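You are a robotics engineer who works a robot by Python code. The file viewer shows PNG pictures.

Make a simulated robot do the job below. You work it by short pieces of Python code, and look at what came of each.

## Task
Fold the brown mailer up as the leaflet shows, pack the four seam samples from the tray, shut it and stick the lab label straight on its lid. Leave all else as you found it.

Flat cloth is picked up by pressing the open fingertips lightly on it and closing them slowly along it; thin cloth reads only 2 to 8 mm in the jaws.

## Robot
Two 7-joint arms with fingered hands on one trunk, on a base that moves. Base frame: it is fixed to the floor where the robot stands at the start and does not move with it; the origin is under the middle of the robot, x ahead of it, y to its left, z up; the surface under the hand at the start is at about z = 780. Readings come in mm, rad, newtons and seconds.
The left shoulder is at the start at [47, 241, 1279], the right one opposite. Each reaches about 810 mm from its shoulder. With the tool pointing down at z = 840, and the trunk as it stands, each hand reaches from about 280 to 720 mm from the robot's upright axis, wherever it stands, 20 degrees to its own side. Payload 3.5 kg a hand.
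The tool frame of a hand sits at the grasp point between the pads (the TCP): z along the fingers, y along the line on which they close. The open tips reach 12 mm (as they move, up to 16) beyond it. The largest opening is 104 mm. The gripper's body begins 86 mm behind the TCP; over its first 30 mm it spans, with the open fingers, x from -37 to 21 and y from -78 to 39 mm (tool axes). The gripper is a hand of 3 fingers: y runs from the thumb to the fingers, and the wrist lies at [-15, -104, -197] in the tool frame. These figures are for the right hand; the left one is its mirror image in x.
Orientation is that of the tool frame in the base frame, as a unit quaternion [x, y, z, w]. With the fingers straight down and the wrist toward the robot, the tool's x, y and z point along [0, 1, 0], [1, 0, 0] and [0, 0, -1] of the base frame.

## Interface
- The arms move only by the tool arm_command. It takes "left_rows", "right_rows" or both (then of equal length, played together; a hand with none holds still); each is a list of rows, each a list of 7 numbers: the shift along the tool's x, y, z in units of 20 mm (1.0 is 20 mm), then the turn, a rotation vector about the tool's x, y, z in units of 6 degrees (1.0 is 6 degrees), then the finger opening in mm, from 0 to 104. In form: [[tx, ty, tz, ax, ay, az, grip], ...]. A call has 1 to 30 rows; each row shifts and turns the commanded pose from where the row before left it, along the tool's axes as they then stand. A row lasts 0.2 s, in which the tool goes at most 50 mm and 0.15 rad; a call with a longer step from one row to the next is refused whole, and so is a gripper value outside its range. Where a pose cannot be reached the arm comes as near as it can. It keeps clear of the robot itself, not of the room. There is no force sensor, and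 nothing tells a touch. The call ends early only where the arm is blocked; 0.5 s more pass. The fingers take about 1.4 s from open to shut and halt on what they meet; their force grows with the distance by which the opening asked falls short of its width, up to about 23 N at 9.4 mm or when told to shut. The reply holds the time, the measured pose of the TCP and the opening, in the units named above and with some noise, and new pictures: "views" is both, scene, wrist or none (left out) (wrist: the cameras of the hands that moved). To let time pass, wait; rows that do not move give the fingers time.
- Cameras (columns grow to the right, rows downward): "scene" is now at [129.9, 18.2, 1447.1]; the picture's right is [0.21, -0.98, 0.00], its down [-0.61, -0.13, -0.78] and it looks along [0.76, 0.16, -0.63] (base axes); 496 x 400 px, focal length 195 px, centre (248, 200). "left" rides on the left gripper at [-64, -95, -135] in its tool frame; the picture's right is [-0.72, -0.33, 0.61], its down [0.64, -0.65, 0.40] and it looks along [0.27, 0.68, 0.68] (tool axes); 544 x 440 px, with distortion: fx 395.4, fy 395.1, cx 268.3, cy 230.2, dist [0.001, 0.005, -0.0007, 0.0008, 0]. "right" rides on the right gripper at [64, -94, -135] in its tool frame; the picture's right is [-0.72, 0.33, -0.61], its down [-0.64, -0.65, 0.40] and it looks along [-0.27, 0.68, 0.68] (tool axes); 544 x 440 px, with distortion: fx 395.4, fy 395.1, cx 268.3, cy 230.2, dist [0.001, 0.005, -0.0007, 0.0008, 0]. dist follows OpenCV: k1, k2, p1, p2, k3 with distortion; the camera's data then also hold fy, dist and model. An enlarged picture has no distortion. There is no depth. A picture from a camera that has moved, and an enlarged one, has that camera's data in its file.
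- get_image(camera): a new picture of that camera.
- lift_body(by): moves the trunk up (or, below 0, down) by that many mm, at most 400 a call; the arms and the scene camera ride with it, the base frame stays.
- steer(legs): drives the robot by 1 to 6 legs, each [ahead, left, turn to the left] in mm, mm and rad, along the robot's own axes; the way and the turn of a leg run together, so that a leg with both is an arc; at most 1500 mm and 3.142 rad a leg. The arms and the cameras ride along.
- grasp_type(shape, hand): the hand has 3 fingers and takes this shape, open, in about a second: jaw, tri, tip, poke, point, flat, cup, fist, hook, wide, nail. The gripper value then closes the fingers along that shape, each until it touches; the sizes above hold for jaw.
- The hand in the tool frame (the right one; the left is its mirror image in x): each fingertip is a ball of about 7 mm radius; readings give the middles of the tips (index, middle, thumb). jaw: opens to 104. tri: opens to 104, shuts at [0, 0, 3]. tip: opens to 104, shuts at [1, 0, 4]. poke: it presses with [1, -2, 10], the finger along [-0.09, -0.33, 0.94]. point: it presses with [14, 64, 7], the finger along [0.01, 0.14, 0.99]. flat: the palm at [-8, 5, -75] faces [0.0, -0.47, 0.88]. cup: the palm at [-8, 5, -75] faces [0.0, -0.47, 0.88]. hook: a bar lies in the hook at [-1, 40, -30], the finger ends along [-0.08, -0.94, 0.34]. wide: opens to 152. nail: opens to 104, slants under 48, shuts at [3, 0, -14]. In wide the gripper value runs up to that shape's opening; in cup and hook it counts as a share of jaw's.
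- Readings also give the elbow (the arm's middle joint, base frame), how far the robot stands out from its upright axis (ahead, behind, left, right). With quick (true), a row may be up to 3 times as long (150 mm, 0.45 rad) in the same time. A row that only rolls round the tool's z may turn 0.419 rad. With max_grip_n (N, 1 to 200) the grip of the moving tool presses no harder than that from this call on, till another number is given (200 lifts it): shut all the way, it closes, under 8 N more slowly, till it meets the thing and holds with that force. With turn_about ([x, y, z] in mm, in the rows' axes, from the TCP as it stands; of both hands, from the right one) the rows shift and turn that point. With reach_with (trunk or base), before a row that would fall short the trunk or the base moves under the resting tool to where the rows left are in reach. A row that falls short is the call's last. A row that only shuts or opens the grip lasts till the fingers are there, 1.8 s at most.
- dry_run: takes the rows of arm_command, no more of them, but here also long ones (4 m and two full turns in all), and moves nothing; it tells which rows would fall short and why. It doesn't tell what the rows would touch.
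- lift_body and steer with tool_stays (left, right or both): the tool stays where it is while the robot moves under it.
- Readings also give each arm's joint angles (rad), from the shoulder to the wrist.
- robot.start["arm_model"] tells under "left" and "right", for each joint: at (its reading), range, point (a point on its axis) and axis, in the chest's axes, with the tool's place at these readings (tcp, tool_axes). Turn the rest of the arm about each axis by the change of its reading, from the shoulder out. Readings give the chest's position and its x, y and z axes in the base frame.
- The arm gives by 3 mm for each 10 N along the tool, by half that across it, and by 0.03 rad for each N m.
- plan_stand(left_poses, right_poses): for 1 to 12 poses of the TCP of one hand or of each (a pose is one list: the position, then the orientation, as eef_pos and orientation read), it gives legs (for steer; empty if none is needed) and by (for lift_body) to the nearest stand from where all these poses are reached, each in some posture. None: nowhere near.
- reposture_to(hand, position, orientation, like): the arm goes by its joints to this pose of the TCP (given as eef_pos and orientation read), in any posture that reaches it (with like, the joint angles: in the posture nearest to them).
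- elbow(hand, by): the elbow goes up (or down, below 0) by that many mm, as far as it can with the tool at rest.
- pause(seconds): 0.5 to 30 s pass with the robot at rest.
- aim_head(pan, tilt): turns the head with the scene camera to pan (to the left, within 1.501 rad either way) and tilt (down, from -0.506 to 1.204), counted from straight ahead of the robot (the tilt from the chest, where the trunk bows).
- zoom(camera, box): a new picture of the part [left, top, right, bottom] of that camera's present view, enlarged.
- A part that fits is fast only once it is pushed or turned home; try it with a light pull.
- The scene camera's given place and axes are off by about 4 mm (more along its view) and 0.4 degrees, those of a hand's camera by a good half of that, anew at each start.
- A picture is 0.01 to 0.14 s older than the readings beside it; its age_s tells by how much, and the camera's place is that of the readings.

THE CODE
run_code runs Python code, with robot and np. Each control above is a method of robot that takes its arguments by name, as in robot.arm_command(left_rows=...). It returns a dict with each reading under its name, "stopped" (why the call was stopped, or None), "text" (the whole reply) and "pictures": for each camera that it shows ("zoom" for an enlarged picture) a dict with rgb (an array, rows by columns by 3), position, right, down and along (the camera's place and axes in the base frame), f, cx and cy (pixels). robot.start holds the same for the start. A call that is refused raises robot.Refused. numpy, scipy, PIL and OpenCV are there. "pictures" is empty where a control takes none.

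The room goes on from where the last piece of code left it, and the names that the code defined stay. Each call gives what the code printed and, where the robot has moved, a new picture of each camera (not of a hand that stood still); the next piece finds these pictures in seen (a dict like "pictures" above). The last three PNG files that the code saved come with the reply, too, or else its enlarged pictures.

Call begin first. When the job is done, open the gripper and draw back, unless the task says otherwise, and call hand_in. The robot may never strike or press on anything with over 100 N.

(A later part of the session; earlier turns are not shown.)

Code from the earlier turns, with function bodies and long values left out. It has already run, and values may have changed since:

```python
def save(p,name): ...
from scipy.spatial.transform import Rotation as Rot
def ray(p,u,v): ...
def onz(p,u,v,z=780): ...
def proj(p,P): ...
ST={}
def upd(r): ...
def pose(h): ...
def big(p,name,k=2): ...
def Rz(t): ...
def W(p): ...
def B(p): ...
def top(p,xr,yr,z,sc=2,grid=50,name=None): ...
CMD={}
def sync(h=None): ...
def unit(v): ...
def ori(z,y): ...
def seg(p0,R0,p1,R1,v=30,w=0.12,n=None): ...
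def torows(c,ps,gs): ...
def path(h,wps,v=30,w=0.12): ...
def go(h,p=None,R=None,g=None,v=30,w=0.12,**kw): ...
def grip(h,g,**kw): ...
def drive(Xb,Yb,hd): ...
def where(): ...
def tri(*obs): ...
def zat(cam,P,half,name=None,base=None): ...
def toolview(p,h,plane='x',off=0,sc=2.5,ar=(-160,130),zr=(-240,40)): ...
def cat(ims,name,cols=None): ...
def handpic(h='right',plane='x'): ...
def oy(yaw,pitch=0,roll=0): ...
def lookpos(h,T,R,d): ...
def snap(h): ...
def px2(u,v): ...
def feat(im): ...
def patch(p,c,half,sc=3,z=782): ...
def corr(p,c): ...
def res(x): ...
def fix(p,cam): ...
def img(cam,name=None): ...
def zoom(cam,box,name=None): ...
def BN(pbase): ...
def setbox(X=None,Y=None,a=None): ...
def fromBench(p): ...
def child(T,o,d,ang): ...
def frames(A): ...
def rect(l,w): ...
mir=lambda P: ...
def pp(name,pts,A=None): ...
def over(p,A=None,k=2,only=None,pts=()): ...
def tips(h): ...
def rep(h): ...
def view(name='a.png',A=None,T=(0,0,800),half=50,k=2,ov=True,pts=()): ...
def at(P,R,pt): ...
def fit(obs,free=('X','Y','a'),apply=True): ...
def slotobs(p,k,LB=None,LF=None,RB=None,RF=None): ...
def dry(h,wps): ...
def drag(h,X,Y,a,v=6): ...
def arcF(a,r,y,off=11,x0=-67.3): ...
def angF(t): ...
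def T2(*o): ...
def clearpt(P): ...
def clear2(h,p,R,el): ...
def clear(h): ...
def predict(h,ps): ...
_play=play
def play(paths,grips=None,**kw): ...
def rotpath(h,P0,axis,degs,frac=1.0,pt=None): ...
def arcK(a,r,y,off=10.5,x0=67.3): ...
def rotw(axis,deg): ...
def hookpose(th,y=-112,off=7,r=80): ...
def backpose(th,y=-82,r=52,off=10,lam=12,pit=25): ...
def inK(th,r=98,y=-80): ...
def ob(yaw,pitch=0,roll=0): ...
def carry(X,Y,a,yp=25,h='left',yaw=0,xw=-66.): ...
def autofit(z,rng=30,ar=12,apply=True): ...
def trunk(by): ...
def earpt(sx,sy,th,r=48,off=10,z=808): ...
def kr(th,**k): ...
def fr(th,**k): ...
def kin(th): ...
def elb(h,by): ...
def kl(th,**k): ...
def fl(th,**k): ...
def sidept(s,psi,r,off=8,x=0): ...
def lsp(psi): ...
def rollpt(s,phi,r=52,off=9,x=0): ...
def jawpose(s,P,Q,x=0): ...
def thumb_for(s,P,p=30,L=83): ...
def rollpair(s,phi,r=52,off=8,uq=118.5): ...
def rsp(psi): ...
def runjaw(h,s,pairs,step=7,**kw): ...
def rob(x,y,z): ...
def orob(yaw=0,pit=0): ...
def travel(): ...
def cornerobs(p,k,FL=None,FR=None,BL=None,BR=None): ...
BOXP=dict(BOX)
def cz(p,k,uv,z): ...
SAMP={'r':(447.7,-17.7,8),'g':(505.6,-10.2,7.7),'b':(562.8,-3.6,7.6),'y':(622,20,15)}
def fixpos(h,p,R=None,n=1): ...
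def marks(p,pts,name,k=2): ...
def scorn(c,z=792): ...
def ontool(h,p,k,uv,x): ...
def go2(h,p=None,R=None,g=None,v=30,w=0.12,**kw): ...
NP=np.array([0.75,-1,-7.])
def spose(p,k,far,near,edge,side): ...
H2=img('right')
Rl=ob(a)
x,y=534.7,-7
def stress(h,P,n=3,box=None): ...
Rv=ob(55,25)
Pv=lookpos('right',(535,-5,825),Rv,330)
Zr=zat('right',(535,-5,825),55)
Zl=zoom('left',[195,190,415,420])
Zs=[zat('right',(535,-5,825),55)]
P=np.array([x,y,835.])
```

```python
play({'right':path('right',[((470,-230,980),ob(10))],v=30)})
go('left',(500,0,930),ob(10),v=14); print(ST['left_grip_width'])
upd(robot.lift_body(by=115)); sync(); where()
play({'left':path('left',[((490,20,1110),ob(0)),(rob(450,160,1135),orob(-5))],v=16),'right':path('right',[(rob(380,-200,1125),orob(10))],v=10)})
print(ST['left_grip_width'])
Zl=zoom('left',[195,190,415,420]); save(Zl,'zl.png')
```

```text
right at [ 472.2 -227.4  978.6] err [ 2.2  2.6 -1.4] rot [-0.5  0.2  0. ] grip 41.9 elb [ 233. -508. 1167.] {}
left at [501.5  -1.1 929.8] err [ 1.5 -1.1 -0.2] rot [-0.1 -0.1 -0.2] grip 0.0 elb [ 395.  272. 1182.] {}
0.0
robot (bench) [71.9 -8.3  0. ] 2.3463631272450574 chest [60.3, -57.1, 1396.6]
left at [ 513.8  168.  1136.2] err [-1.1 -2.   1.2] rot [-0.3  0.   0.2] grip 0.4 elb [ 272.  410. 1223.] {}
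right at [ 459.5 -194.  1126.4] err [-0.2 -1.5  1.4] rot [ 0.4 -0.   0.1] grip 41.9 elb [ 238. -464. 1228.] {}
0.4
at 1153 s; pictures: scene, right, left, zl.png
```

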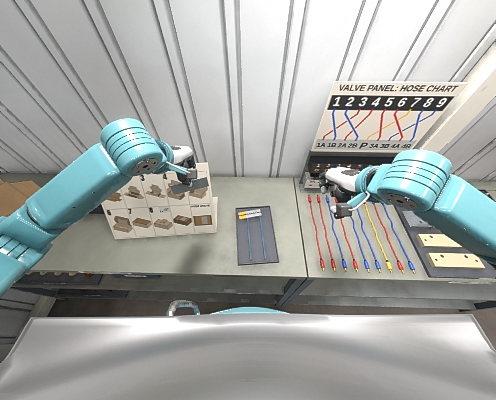

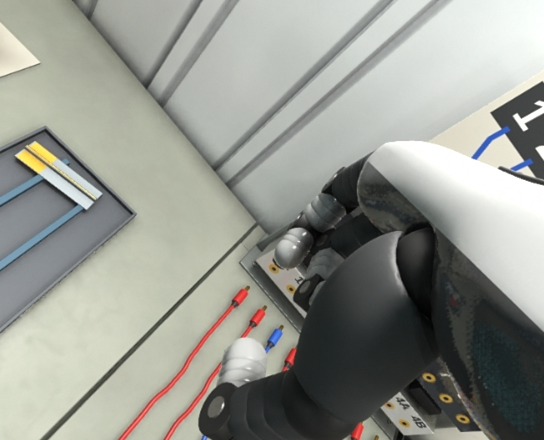

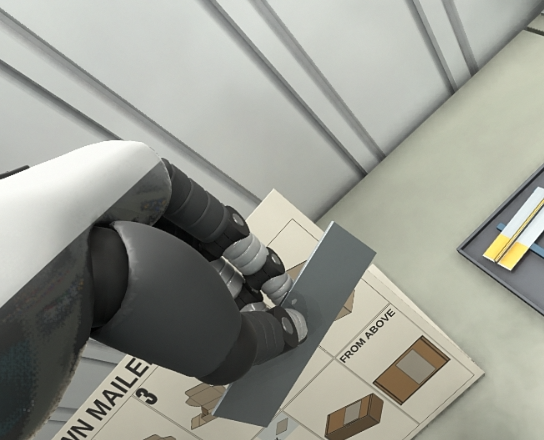

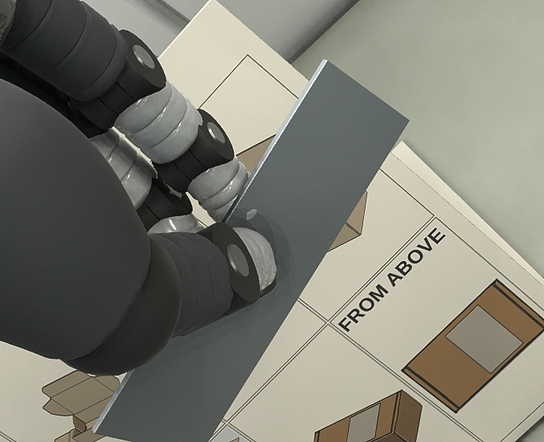

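```python
drive(75,560,25.5); drive(100,645,25.5)
setbox(**BOXP)
play({'left':path('left',[((-10,10,1030),oy(-5))],v=20),'right':path('right',[((-80,-170,1120),oy(10))],v=25)})
upd(robot.lift_body(by=-100)); sync(); rep('left'); rep('right')
go('left',(-5,0,895),oy(0),v=15)
upd(robot.aim_head(pan=0.2,tilt=0.95))
H=img('left'); big(H,'h.png',2)
```

```text
robot (bench) [ 74.5 561.6   0. ] 25.83763272760881 chest [417.5, 388.7, 1397.9]
robot (bench) [101.2 645.    0. ] 25.379266491504154 chest [490.5, 440.1, 1396.6]
left at [  -9.7   10.3 1031.3] err [0.3 0.3 1.3] rot [ 0.1  0.1 -0. ] grip 1.1 elb [ 144. 1051. 1179.] {}
right at [ -81.1 -170.4 1120.5] err [-1.1 -0.4  0.5] rot [-0.   0.  -0.1] grip 41.9 elb [ 464.  425. 1204.] {}
left at [ -9.9  10.3 933.2] err [0. 0. 0.] rot [0. 0. 0.] grip 1.1 elb [ 137.  984. 1028.] {}
right at [ -82.5 -171.4 1021.9] err [0. 0. 0.] rot [0. 0. 0.] grip 41.9 elb [ 449.  439. 1077.] {}
left at [ -6.8  -0.6 893.2] err [-1.8 -0.6 -1.8] rot [-0.2  0.1 -0. ] grip 1.1 elb [ 135.  972. 1028.] {'cab': 48}
at 1165 s; pictures: scene, right, left, h.png
```

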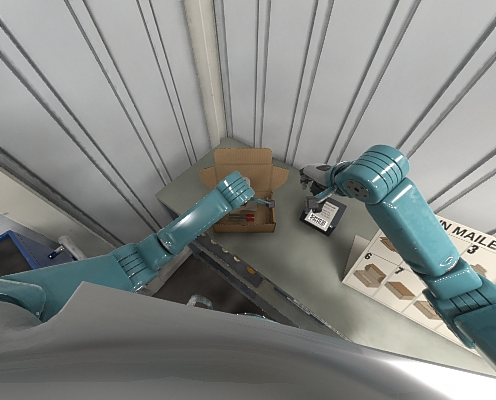

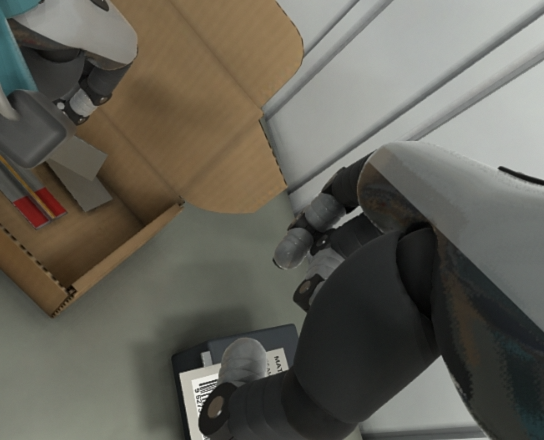

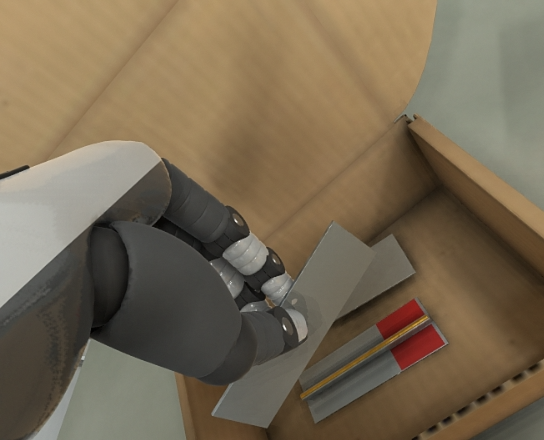

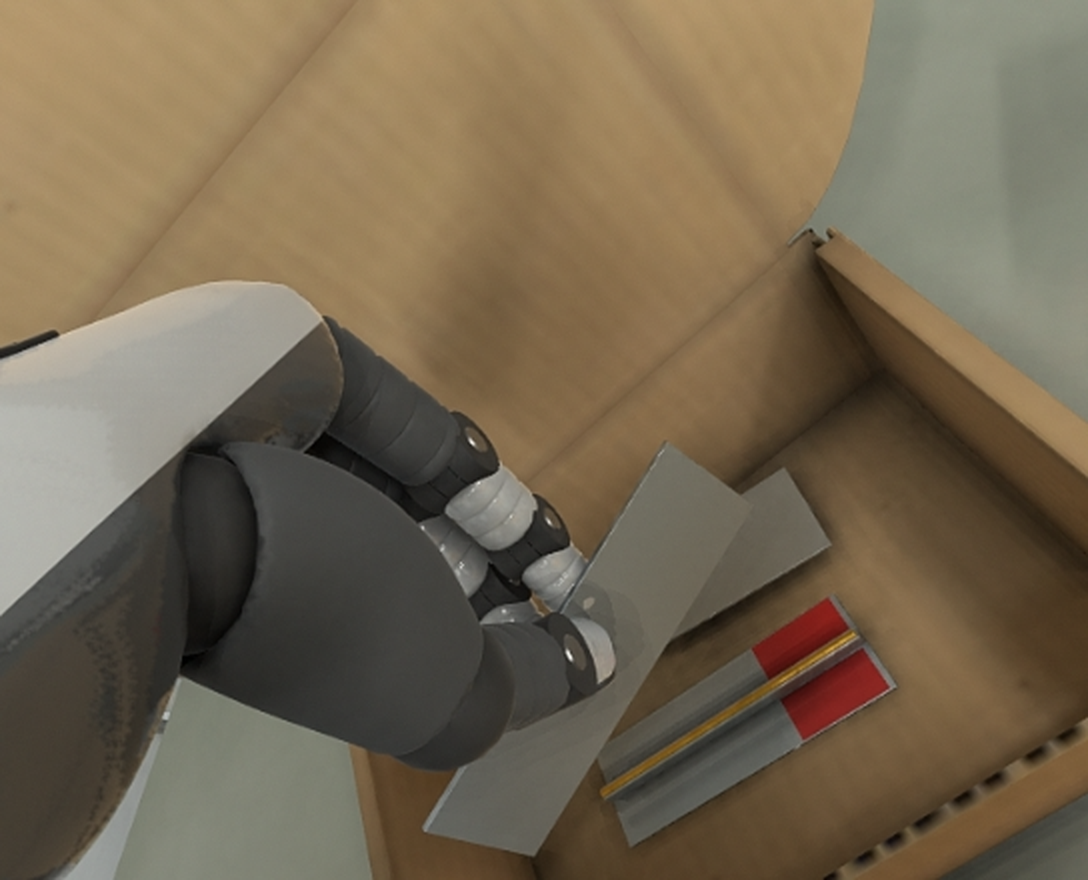

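```python
from scipy.optimize import least_squares
def pnp(p,k,uv,loc,x0):
    uv=np.array(uv,float)/k-0.5; loc=np.array(loc,float)
    def f(q): return (proj(p,W(Rot.from_rotvec(q[3:]).apply(loc)+q[:3]))-uv).ravel()
    r=least_squares(f,x0); P=Rot.from_rotvec(r.x[3:]).apply(loc)+r.x[:3]; print('res',np.abs(r.fun).max().round(2)); return P
Pb=pnp(H,2,[(667,442),(753,506),(535,855),(424,828)],[(0,-50,17),(0,-50,-17),(0,50,-17),(0,50,17)],[-5,0,878,0,0,0.3]); print(Pb,tips('left'))
Z=view('a.png',T=(0,0,800),half=45)
```

```text
res 0.22
[[  9.5 -43.1 893.6]
 [  4.7 -45.8 860.1]
 [-33.7  46.5 858. ]
 [-28.9  49.2 891.5]] [[  0.6  -5.5 890.6]
 [ -6.5   9.5 889.8]
 [-15.2  -1.5 890.8]]
at 1165 s; pictures: a.png
```

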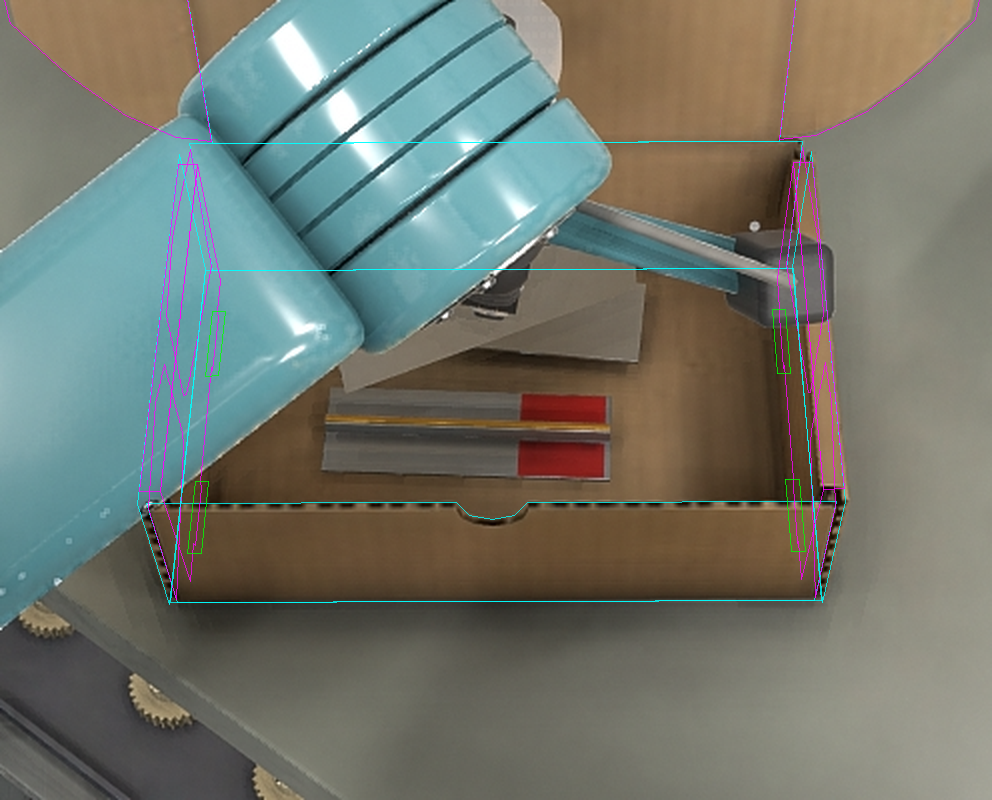

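```python
elb('left',45); sync('left')
Rg=oy(-25,4); EP=np.array([1,-7.7,34.2])
go('left',at((7,3,850),Rg,EP),Rg,v=10)
go('left',at((7,3,800),Rg,EP),Rg,v=10)
go('left',at((7,3,786.5),Rg,EP),Rg,v=4)
_play({'left':[CMD['left']]},{'left':24},max_grip_n=200)
go('left',(0,5,900),Rg,v=10)
H=img('left'); big(H,'h.png',2)
```

```text
left at [ -6.   -1.2 891.8] err [-1.  -1.2 -3.2] rot [ 0.1 -0.2 -0. ] grip 1.1 elb [ 159. 1044. 1071.] {}
left at [ 10.9  -0.3 886.8] err [-0.5 -0.2  2.1] rot [-0.2  0.4 -0.1] grip 1.1 elb [ 137. 1077. 1089.] {}
left at [ 11.3   0.1 834.4] err [-0.1  0.2 -0.3] rot [-0.2  0.4 -0.1] grip 1.1 elb [ 136. 1068. 1077.] {}
left at [ 12.6   0.1 822.4] err [1.2 0.3 1.2] rot [-0.2  0.4 -0.1] grip 1.1 elb [ 135. 1061. 1071.] {}
left at [ 12.6   0.3 822.7] err [1.2 0.5 1.5] rot [-0.2  0.4 -0.1] grip 26.1 elb [ 137. 1059. 1074.] {}
left at [ -0.4   5.2 901. ] err [-0.4  0.2  1. ] rot [-0.3  0.3 -0.1] grip 26.7 elb [ 132. 1088. 1096.] {}
at 1174 s; pictures: scene, left, h.png
```

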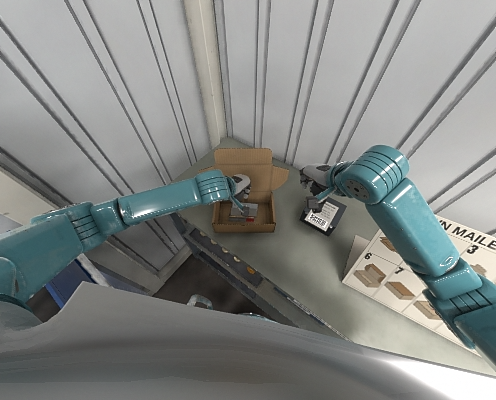

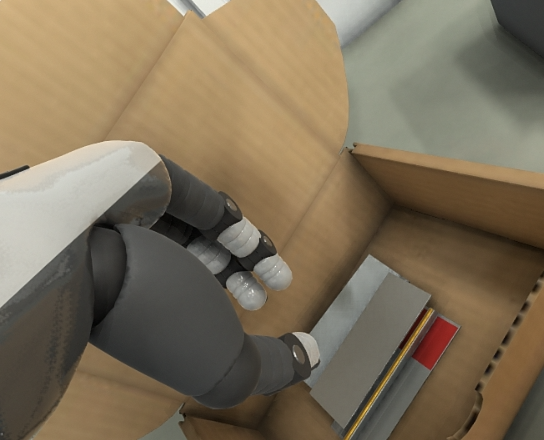

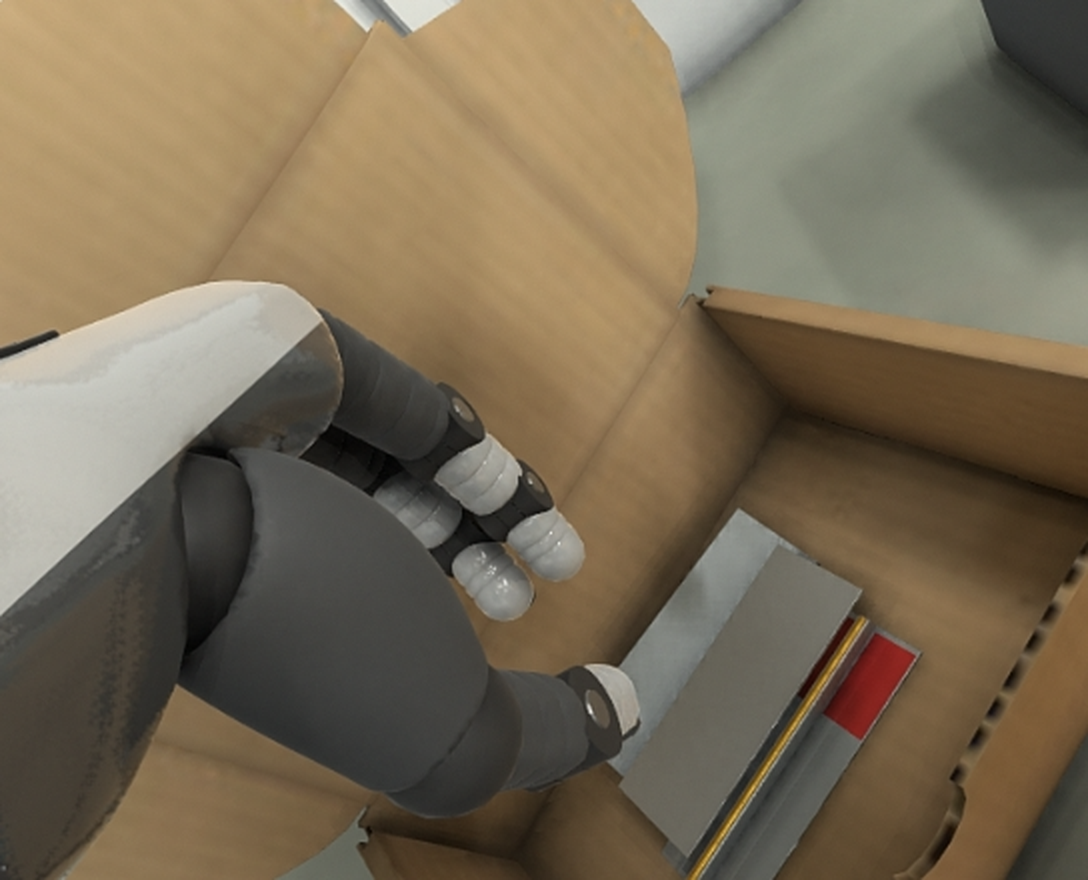

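```python
go('left',(-30,30,1010),oy(-15),v=25)
upd(robot.lift_body(by=100)); sync(); travel()
drive(75,560,25.5); drive(75,560,2); drive(68,-11,2)
setbox(0,0,0); upd(robot.aim_head(pan=0,tilt=0.95))
trunk(-110); sync()
x,y,a=SAMP['y']; Rr=ob(a); x+=0.3;y-=1
play({'right':path('right',[((540,-60,1050),Rr),(at((x,y,880),Rr,NP),Rr)],v=25)},{'right':42}); sync('right')
go('right',at((x,y,803),Rr,NP),Rr,v=12); print(tips('right'))
H5=img('right'); I=marks(H5,scorn('y')+list(tips('right')),'h3.png')
```

```text
left at [ -31.8   30.9 1011.7] err [-1.8  0.9  1.7] rot [0.  0.2 0.3] grip 26.7 elb [ 148. 1108. 1128.] {}
left at [ -81.2  140.1 1127.6] err [-1.  -0.3  2.6] rot [ 0.  -0.3  0.3] grip 26.7 elb [  18. 1108. 1205.] {}
right at [-169.1 -282.  1126.2] err [-2.1 -1.2  1.2] rot [ 0.2  0.1 -0.2] grip 41.9 elb [ 393.  332. 1165.] {}
robot (bench) [ 75.6 558.2   0. ] 26.124111625174223 chest [414.6, 390.3, 1396.8]
robot (bench) [ 76.8 561.2   0. ] 1.6015179935749866 chest [414.6, 387.8, 1397.0]
robot (bench) [ 65.  -25.3   0. ] 1.7161095526011512 chest [44.6, -65.7, 1398.6]
left at [ 440.4  217.3 1128.4] err [ 0.2 -1.   1.8] rot [0. 0. 0.] grip 26.7 elb [ 261.  422. 1132.] {}
right at [ 450.2 -213.4 1126.9] err [-1.7  0.3  1.1] rot [ 0.  -0.   0.1] grip 41.9 elb [ 305. -444. 1126.] {}
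robot (bench) [ 65.  -25.8   0. ] 1.7161095526011512 chest [58.3, -75.9, 1289.7]
right at [626.6  18.7 869.7] err [ 3.1  0.2 -3.3] rot [ 0.2 -0.  -0.1] grip 41.9 elb [ 356. -241. 1095.] {}
right at [621.6  18.7 798.5] err [-1.9  0.2  2.5] rot [ 0.2 -0.  -0.1] grip 41.9 elb [ 342. -213. 1085.] {}
[[649.3  27.2 812. ]
 [620.6   8.7 846. ]
 [594.2  12.5 813.2]]
at 1196 s; pictures: scene, right, left, h3.png
```

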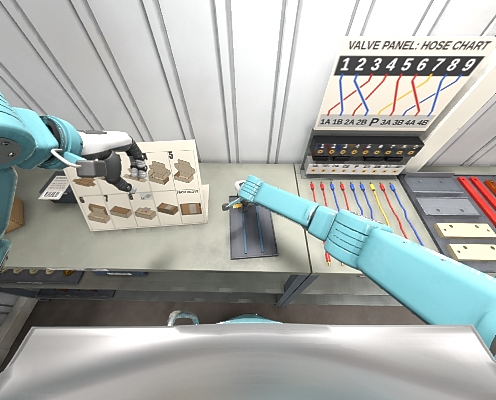

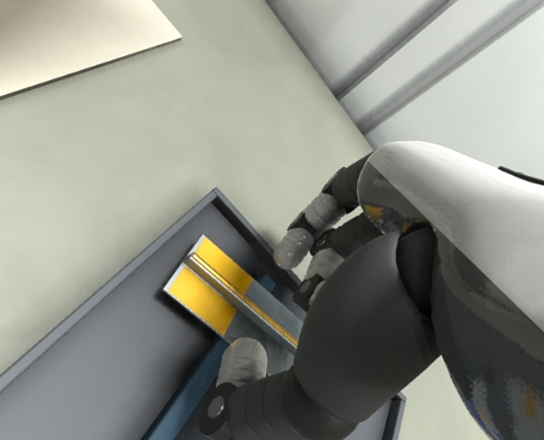

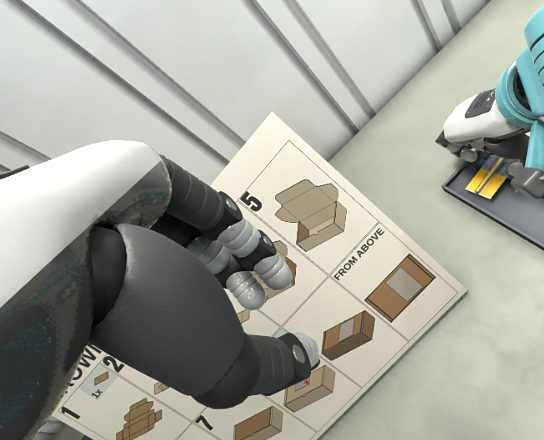

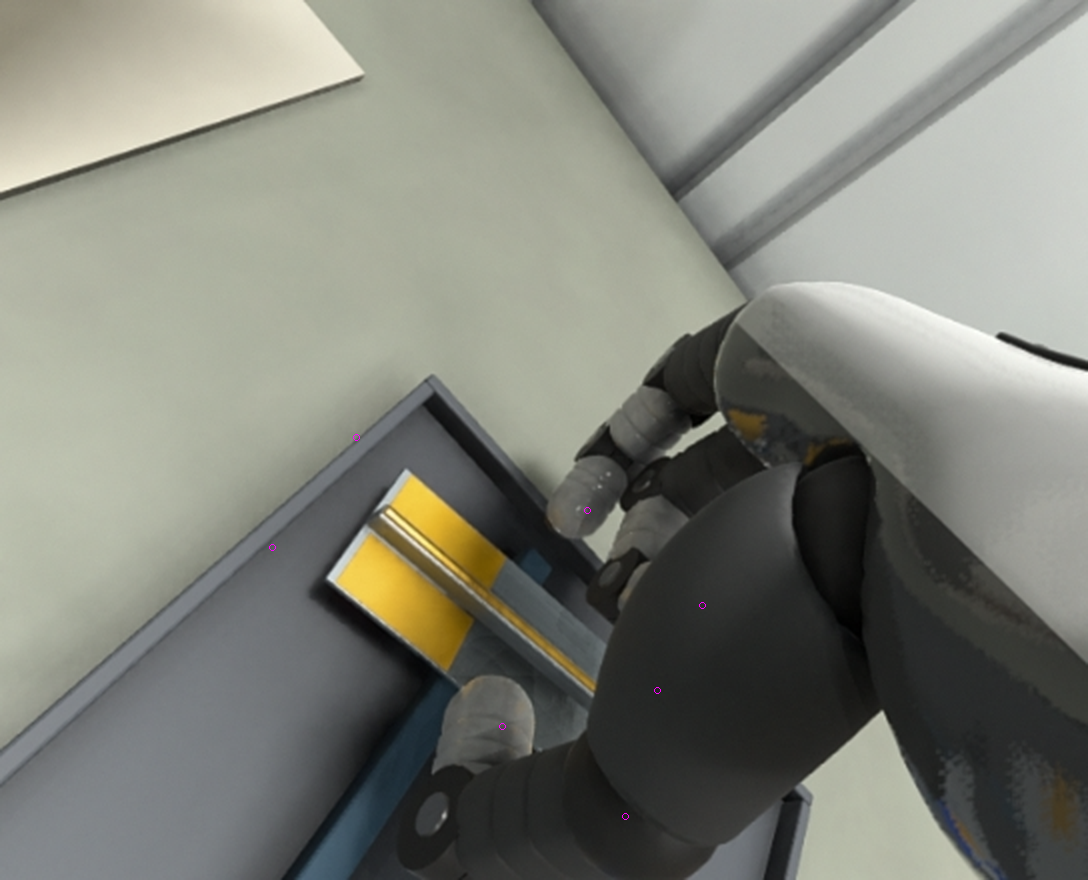

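```python
print('tray corner',cz(H5,2,(432,376),790.5),' was (652.9,89)')
print('leaflet',cz(H5,2,(363,77),780),cz(H2,2,(0,0),780))
x,y,a=spose(H5,2,(407,468),(327,579),(612,627),-1); SAMP['y']=(x,y,a)
Rr=ob(a); y-=1
go('right',at((x,y,801),Rr,NP),Rr,v=8); sync('right'); go2('right',at((x,y,797),Rr,NP),Rr,v=4); print(tips('right'))
H5=img('right'); I=marks(H5,scorn('y')+list(tips('right')),'h3.png')
```

```text
tray corner [657.5  75.  790.5]  was (652.9,89)
leaflet [724.7 166.2 780. ] [647.6 163.3 780. ]
width 34.496370817883424 c [630.    8.7] yaw 17.970558675041985
right at [629.5   7.1 797.7] err [-1.7 -0.2  3.7] rot [ 0.2 -0.   0.2] grip 41.9 elb [ 344. -223. 1087.] {}
right at [631.8   8.3 787.7] err [ 0.6  1.  -2.3] rot [-0.2 -0.1 -0.3] grip 41.9 elb [ 347. -217. 1090.] {}
[[658.9  18.3 801.4]
 [631.   -1.7 835.2]
 [604.7   0.5 802.2]]
at 1198 s; pictures: scene, right, h3.png
```

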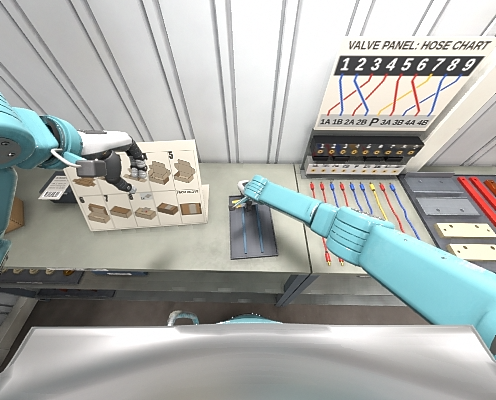

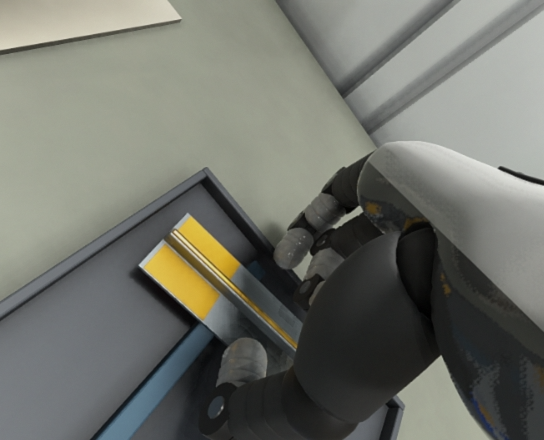

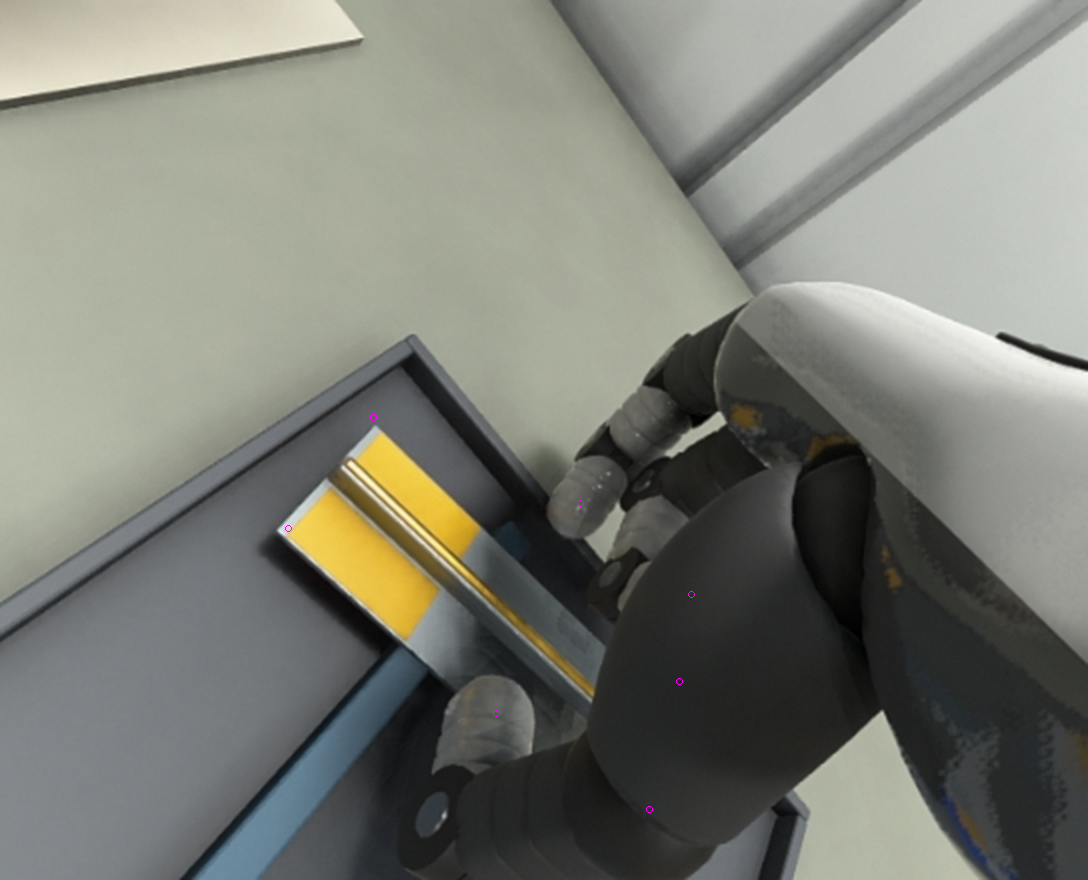

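```python
x,y,a=spose(H5,2,(378,427),(277,530),(606,647),-1)
print(spose(H5,2,(277,530),(378,427),(450,688),-1))
SAMP['y']=(x,y,a); Rr=ob(a); y-=1
go2('right',at((x,y,796),Rr,NP),Rr,v=4); print(tips('right'))
H5=img('right'); I=marks(H5,scorn('y')+list(tips('right')),'h3.png')
```

```text
width 34.499685913008186 c [625.1   6.7] yaw 13.479278522403504
width 34.499685913008186 c [624.5   6.5] yaw 12.716645608315645
(np.float64(624.4686222335471), np.float64(6.519537256425153), np.float64(12.716645608315645))
right at [626.8   4.8 788.2] err [ 0.5 -0.4 -0.8] rot [-0.4  0.  -0.6] grip 41.9 elb [ 347. -219. 1090.] {}
[[654.4  12.8 802. ]
 [625.1  -5.3 835.7]
 [599.1  -1.  802.6]]
at 1199 s; pictures: scene, right, h3.png
```

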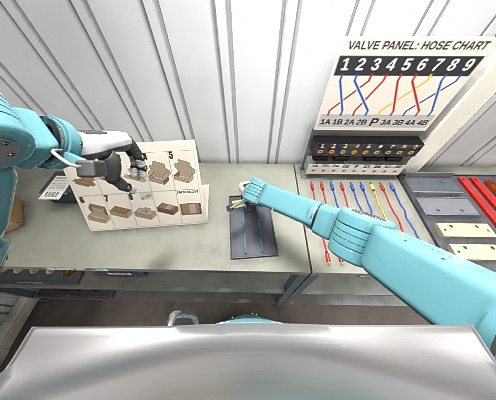

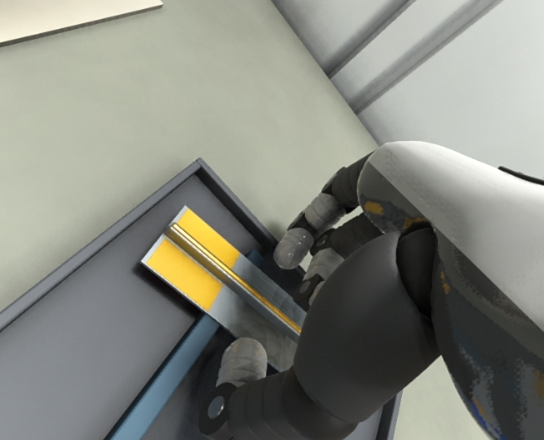

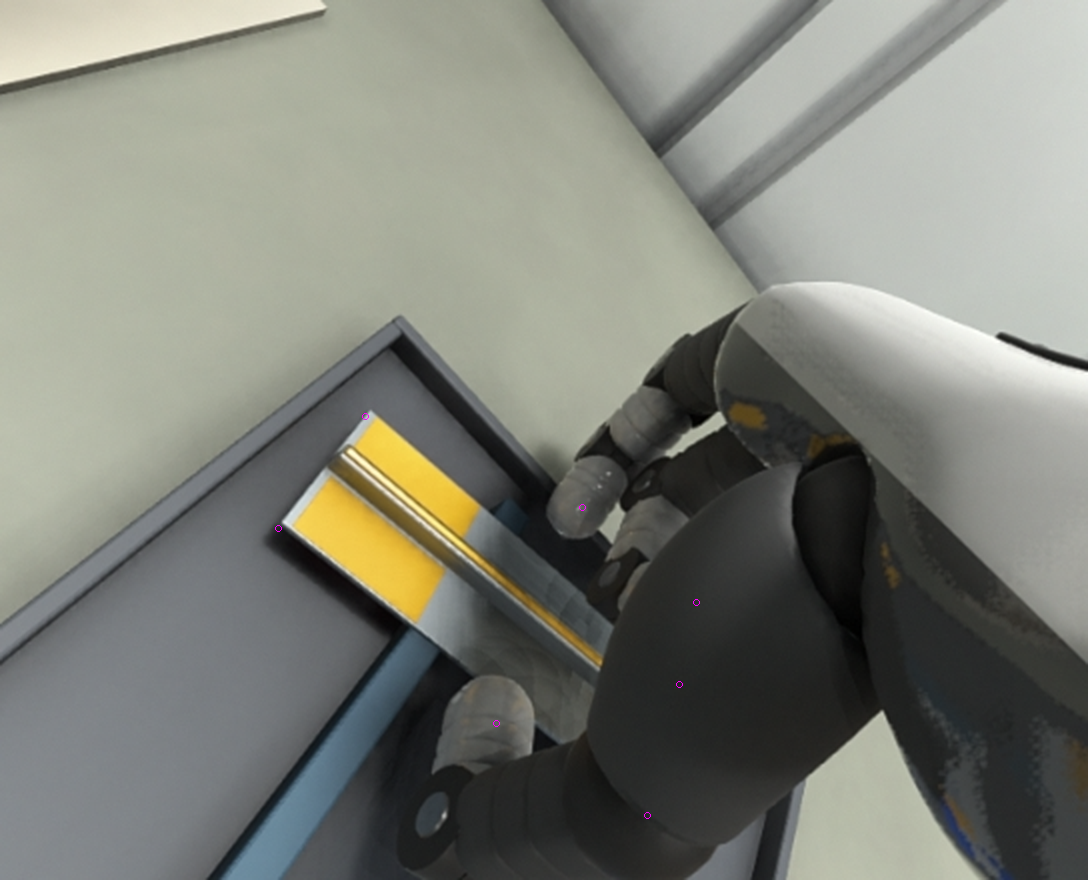

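```python
x+=0.8
go2('right',at((x,y,787.6),Rr,NP),Rr,v=3); print(tips('right'))
_play({'right':[CMD['right']]},{'right':0},max_grip_n=5); print(ST['right_grip_width'])
R2=ob(8)
_play({'right':path('right',[(at((x,y,797),Rr,NP),None),(at((550,-14,797),R2,NP),R2)],v=8)},{'right':0})
go2('right',at((550,-14,790),R2,NP),R2,v=3)
_play({'right':[CMD['right']]},{'right':45},max_grip_n=200)
go2('right',at((550,-14,787),R2,NP),R2,v=3)
H5=img('right'); SAMP['y']=(550,-14,8); marks(H5,scorn('y')+list(tips('right')),'h3.png')
```

```text
right at [628.9   6.4 782.4] err [1.8 1.2 1.8] rot [-0.9 -0.1 -0.5] grip 41.3 elb [ 353. -215. 1094.] {}
[[654.5  14.4 797.3]
 [626.8  -3.7 829.9]
 [601.1   0.6 796.6]]
right at [629.    5.3 781.6] err [2.  0.2 1. ] rot [-0.8  0.  -0.4] grip 30.6 elb [ 353. -215. 1094.] {}
30.6
right at [551.4 -15.4 787.9] err [ 0.3 -0.8 -2.1] rot [-0.5  0.2 -0.2] grip 23.8 elb [ 334. -282. 1074.] {}
right at [552.9 -14.8 785.5] err [ 1.8 -0.2  2.5] rot [-0.8  0.3 -0.2] grip 23.5 elb [ 330. -282. 1073.] {}
right at [550.6 -13.5 781. ] err [-0.5  1.1 -2. ] rot [-0.5  0.1 -0.5] grip 46.7 elb [ 331. -286. 1071.] {}
right at [552.7 -13.9 777.7] err [ 1.6  0.7 -2.3] rot [-0.5  0.1 -0.5] grip 44.8 elb [ 330. -281. 1072.] {}
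at 1207 s; pictures: scene, right, h3.png
```

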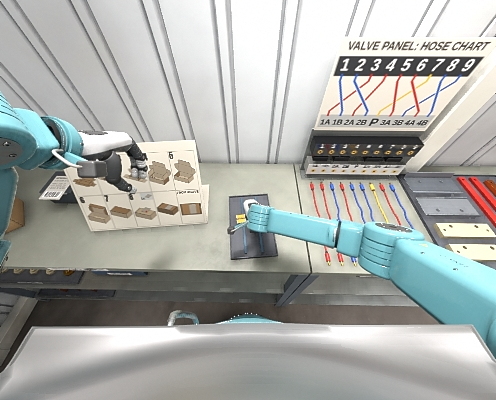

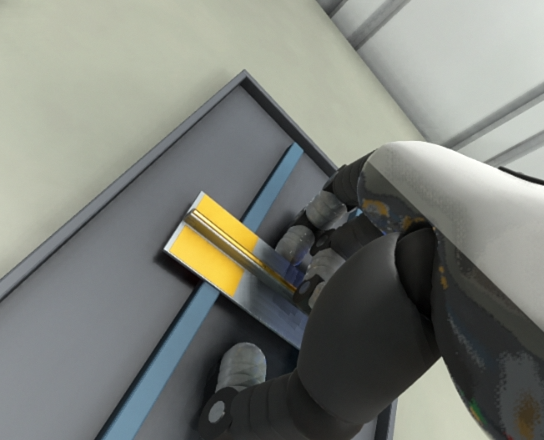

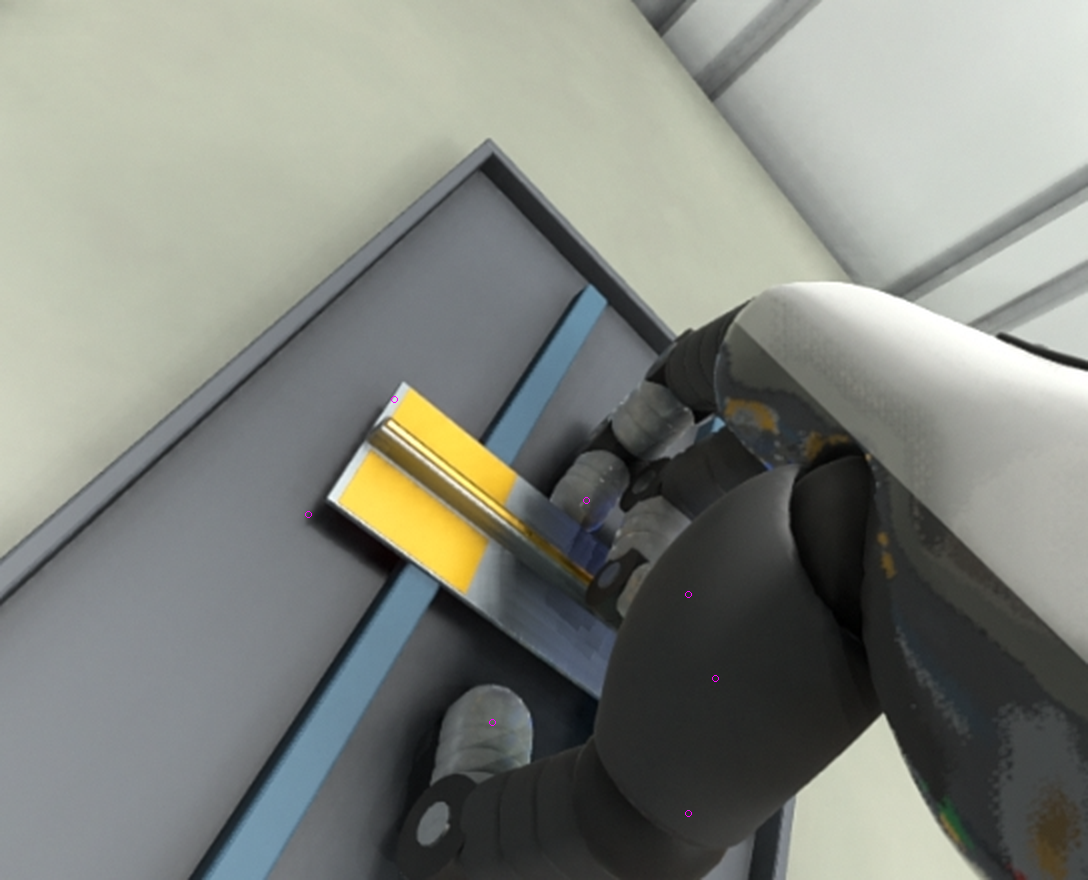

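```python
print(spose(H5,2,(403,381),(327,497),(545,498),-1))
sync('right')
go2('right',(557.5,-14,778.6),R2,v=2)
_play({'right':[CMD['right']]},{'right':0},max_grip_n=5); print(tips('right'))
go2('right',(557.5,-14,812),R2,v=6)
stress('right',(557.5,-14,815))
```

```text
width 34.01647731630812 c [557.6 -13. ] yaw 10.660140819172739
(np.float64(557.5633325753174), np.float64(-13.0456975924929), np.float64(10.660140819172739))
right at [555.7 -14.9 778.4] err [-1.8 -0.9 -0.2] rot [ 0.1 -0.2  0.2] grip 44.5 elb [ 332. -276. 1072.] {}
right at [555.5 -14.7 777.9] err [-2.  -0.7 -0.7] rot [ 0.2 -0.1  0.1] grip 27.7 elb [ 332. -276. 1072.] {}
[[574.   -8.7 791.2]
 [552.7 -23.6 829.6]
 [531.7 -15.8 793. ]]
right at [556.4 -15.8 812.2] err [-1.1 -1.8  0.2] rot [ 0.1 -0.2  0.1] grip 8.0 elb [ 338. -290. 1077.] {}
6.4 6.4
5.8 5.8
5.7 5.7
at 1229 s; pictures: scene, right, c.png
```

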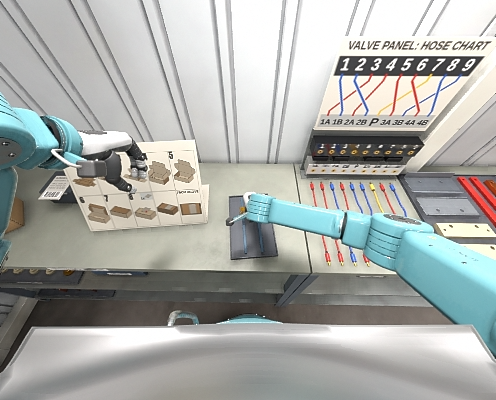

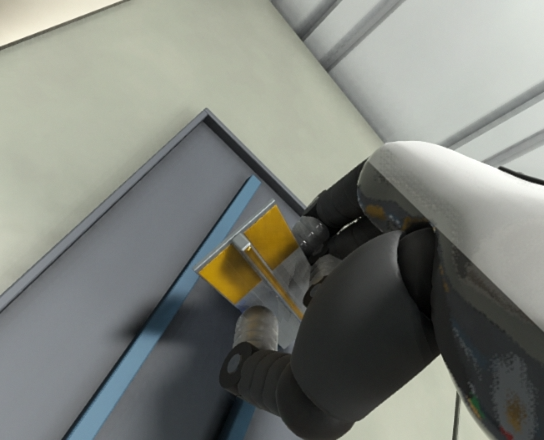

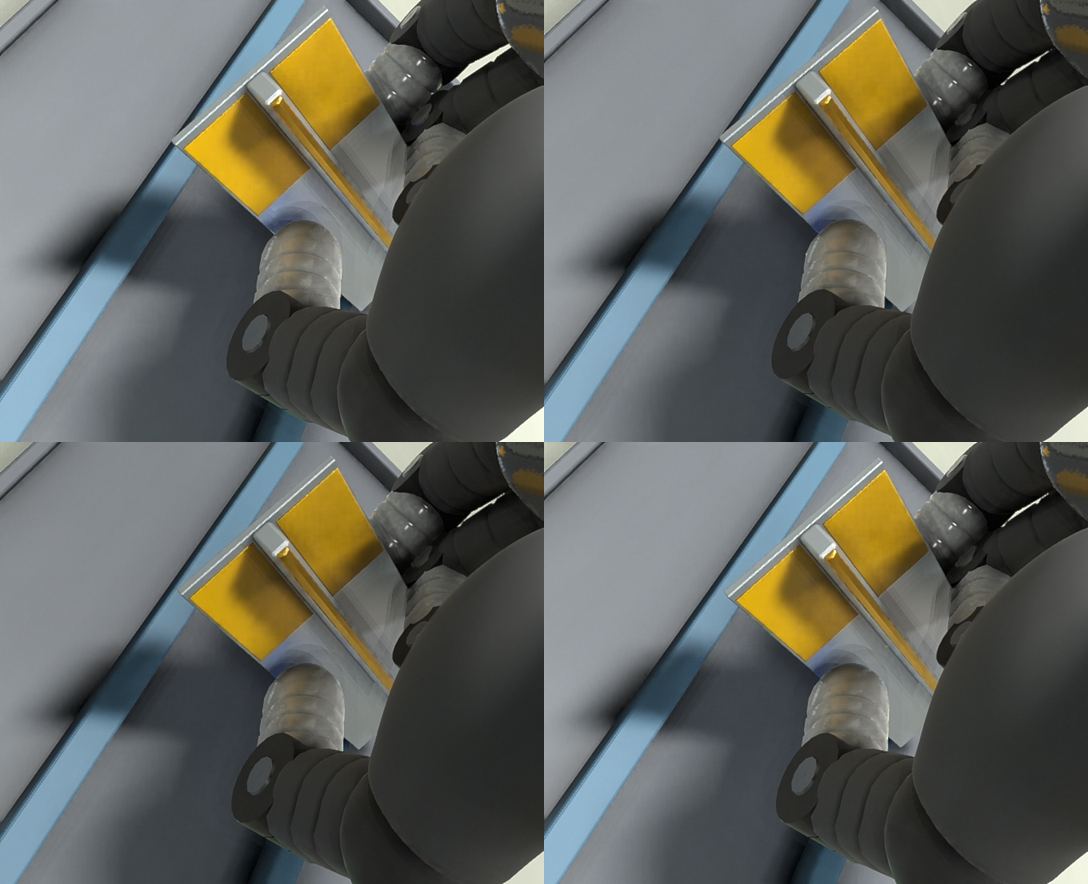

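```python
Rv=ob(-40,20); Pv=lookpos('left',(556,-15,825),Rv,330); print(Pv)
play({'left':path('left',[((440,190,1020),ob(-20)),(Pv,Rv)],v=25)})
Zl=zat('left',(556,-15,825),70); big(Zl,'zl.png',2)
print(np.array(ST['right_fingertips']))
```

```text
[500.2 155.7 889. ]
left at [501.7 156.8 888.1] err [ 1.4  1.1 -0.9] rot [-0.   0.1 -0. ] grip 26.7 elb [ 161.  439. 1083.] {}
[[  4.1   8.2 -14.3]
 [ -8.7  -2.4 -56.7]
 [  3.1 -13.  -15.6]]
at 1232 s; pictures: scene, left, zl.png
```

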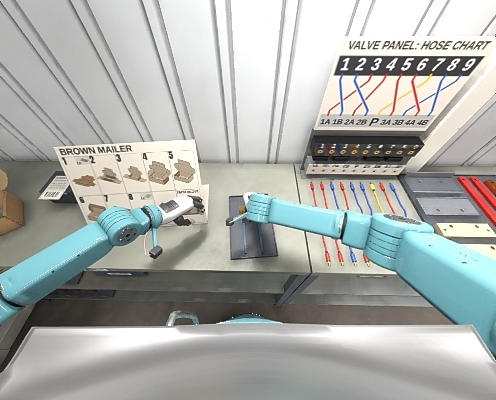

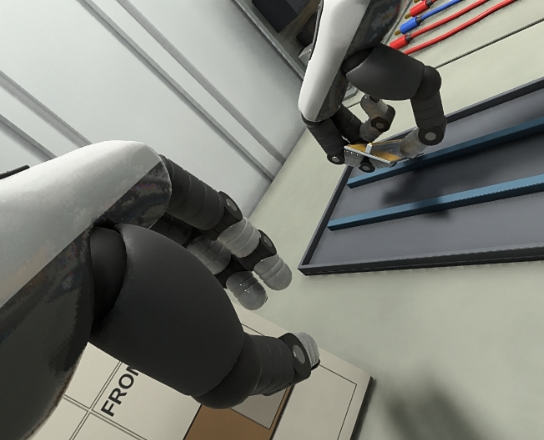

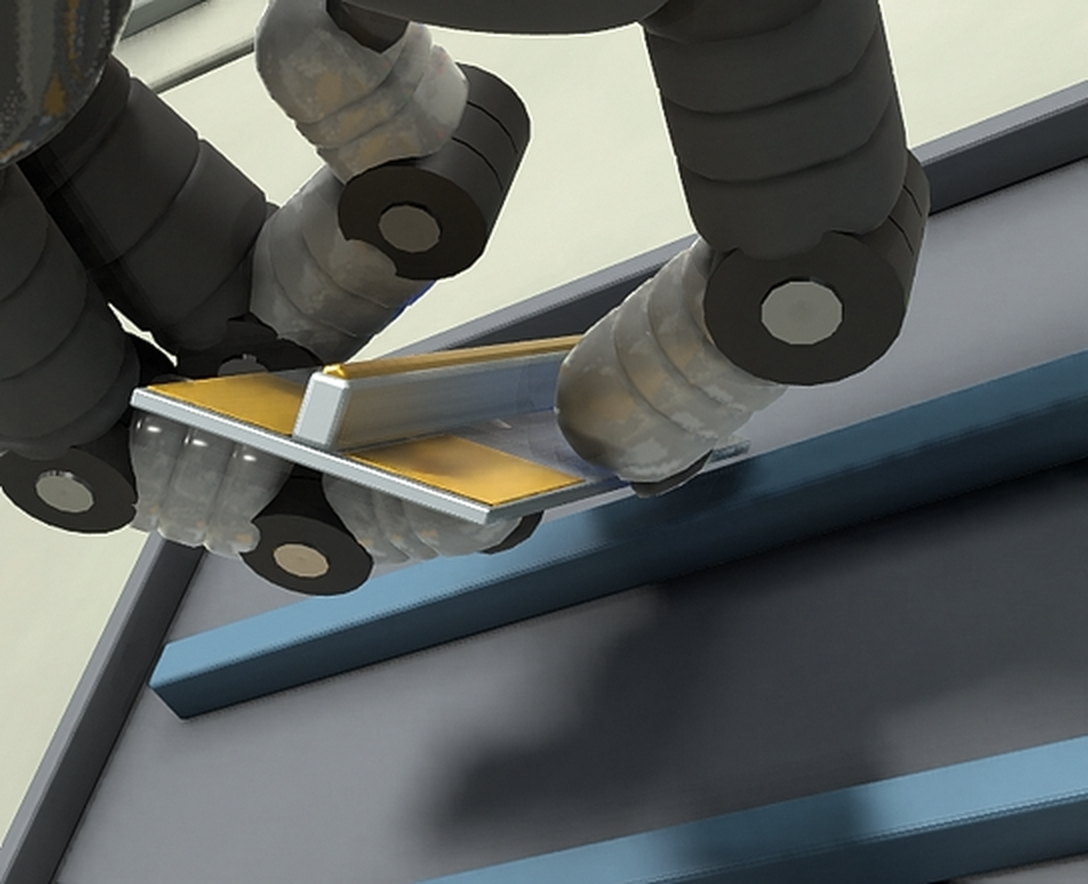

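```python
play({'left':path('left',[((440,200,1010),ob(-10))],v=25)})
Za=zoom('right',[130,190,350,420])
go('right',(520,-20,930),v=14); print(ST['right_grip_width'])
upd(robot.lift_body(by=110)); sync(); where()
play({'left':path('left',[(rob(380,230,1125),orob(-5))],v=16),'right':path('right',[(rob(430,-100,1135),orob(10))],v=14)})
Zb=zoom('right',[130,190,350,420]); cat([Za,Zb],'c.png')
```

```text
left at [ 441.1  200.7 1011.3] err [1.1 0.7 1.3] rot [ 0.2 -0.2 -0.3] grip 26.7 elb [ 185.  433. 1087.] {}
right at [518.  -21.7 931.3] err [-2.  -1.7  1.3] rot [ 0.1 -0.1  0.2] grip 5.0 elb [ 360. -326. 1112.] {}
5.0
robot (bench) [ 65.  -25.8   0. ] 1.7161095526011512 chest [44.9, -67.3, 1397.9]
left at [ 437.5  214.6 1125.5] err [-0.5 -0.8  0.5] rot [ 0.2  0.2 -0.1] grip 26.7 elb [ 176.  428. 1197.] {}
right at [ 497.4 -115.2 1135. ] err [-0.5 -2.3  0. ] rot [-0.1  0.1  0.4] grip 5.0 elb [ 286. -351. 1172.] {}
at 1240 s; pictures: scene, right, left, c.png
```

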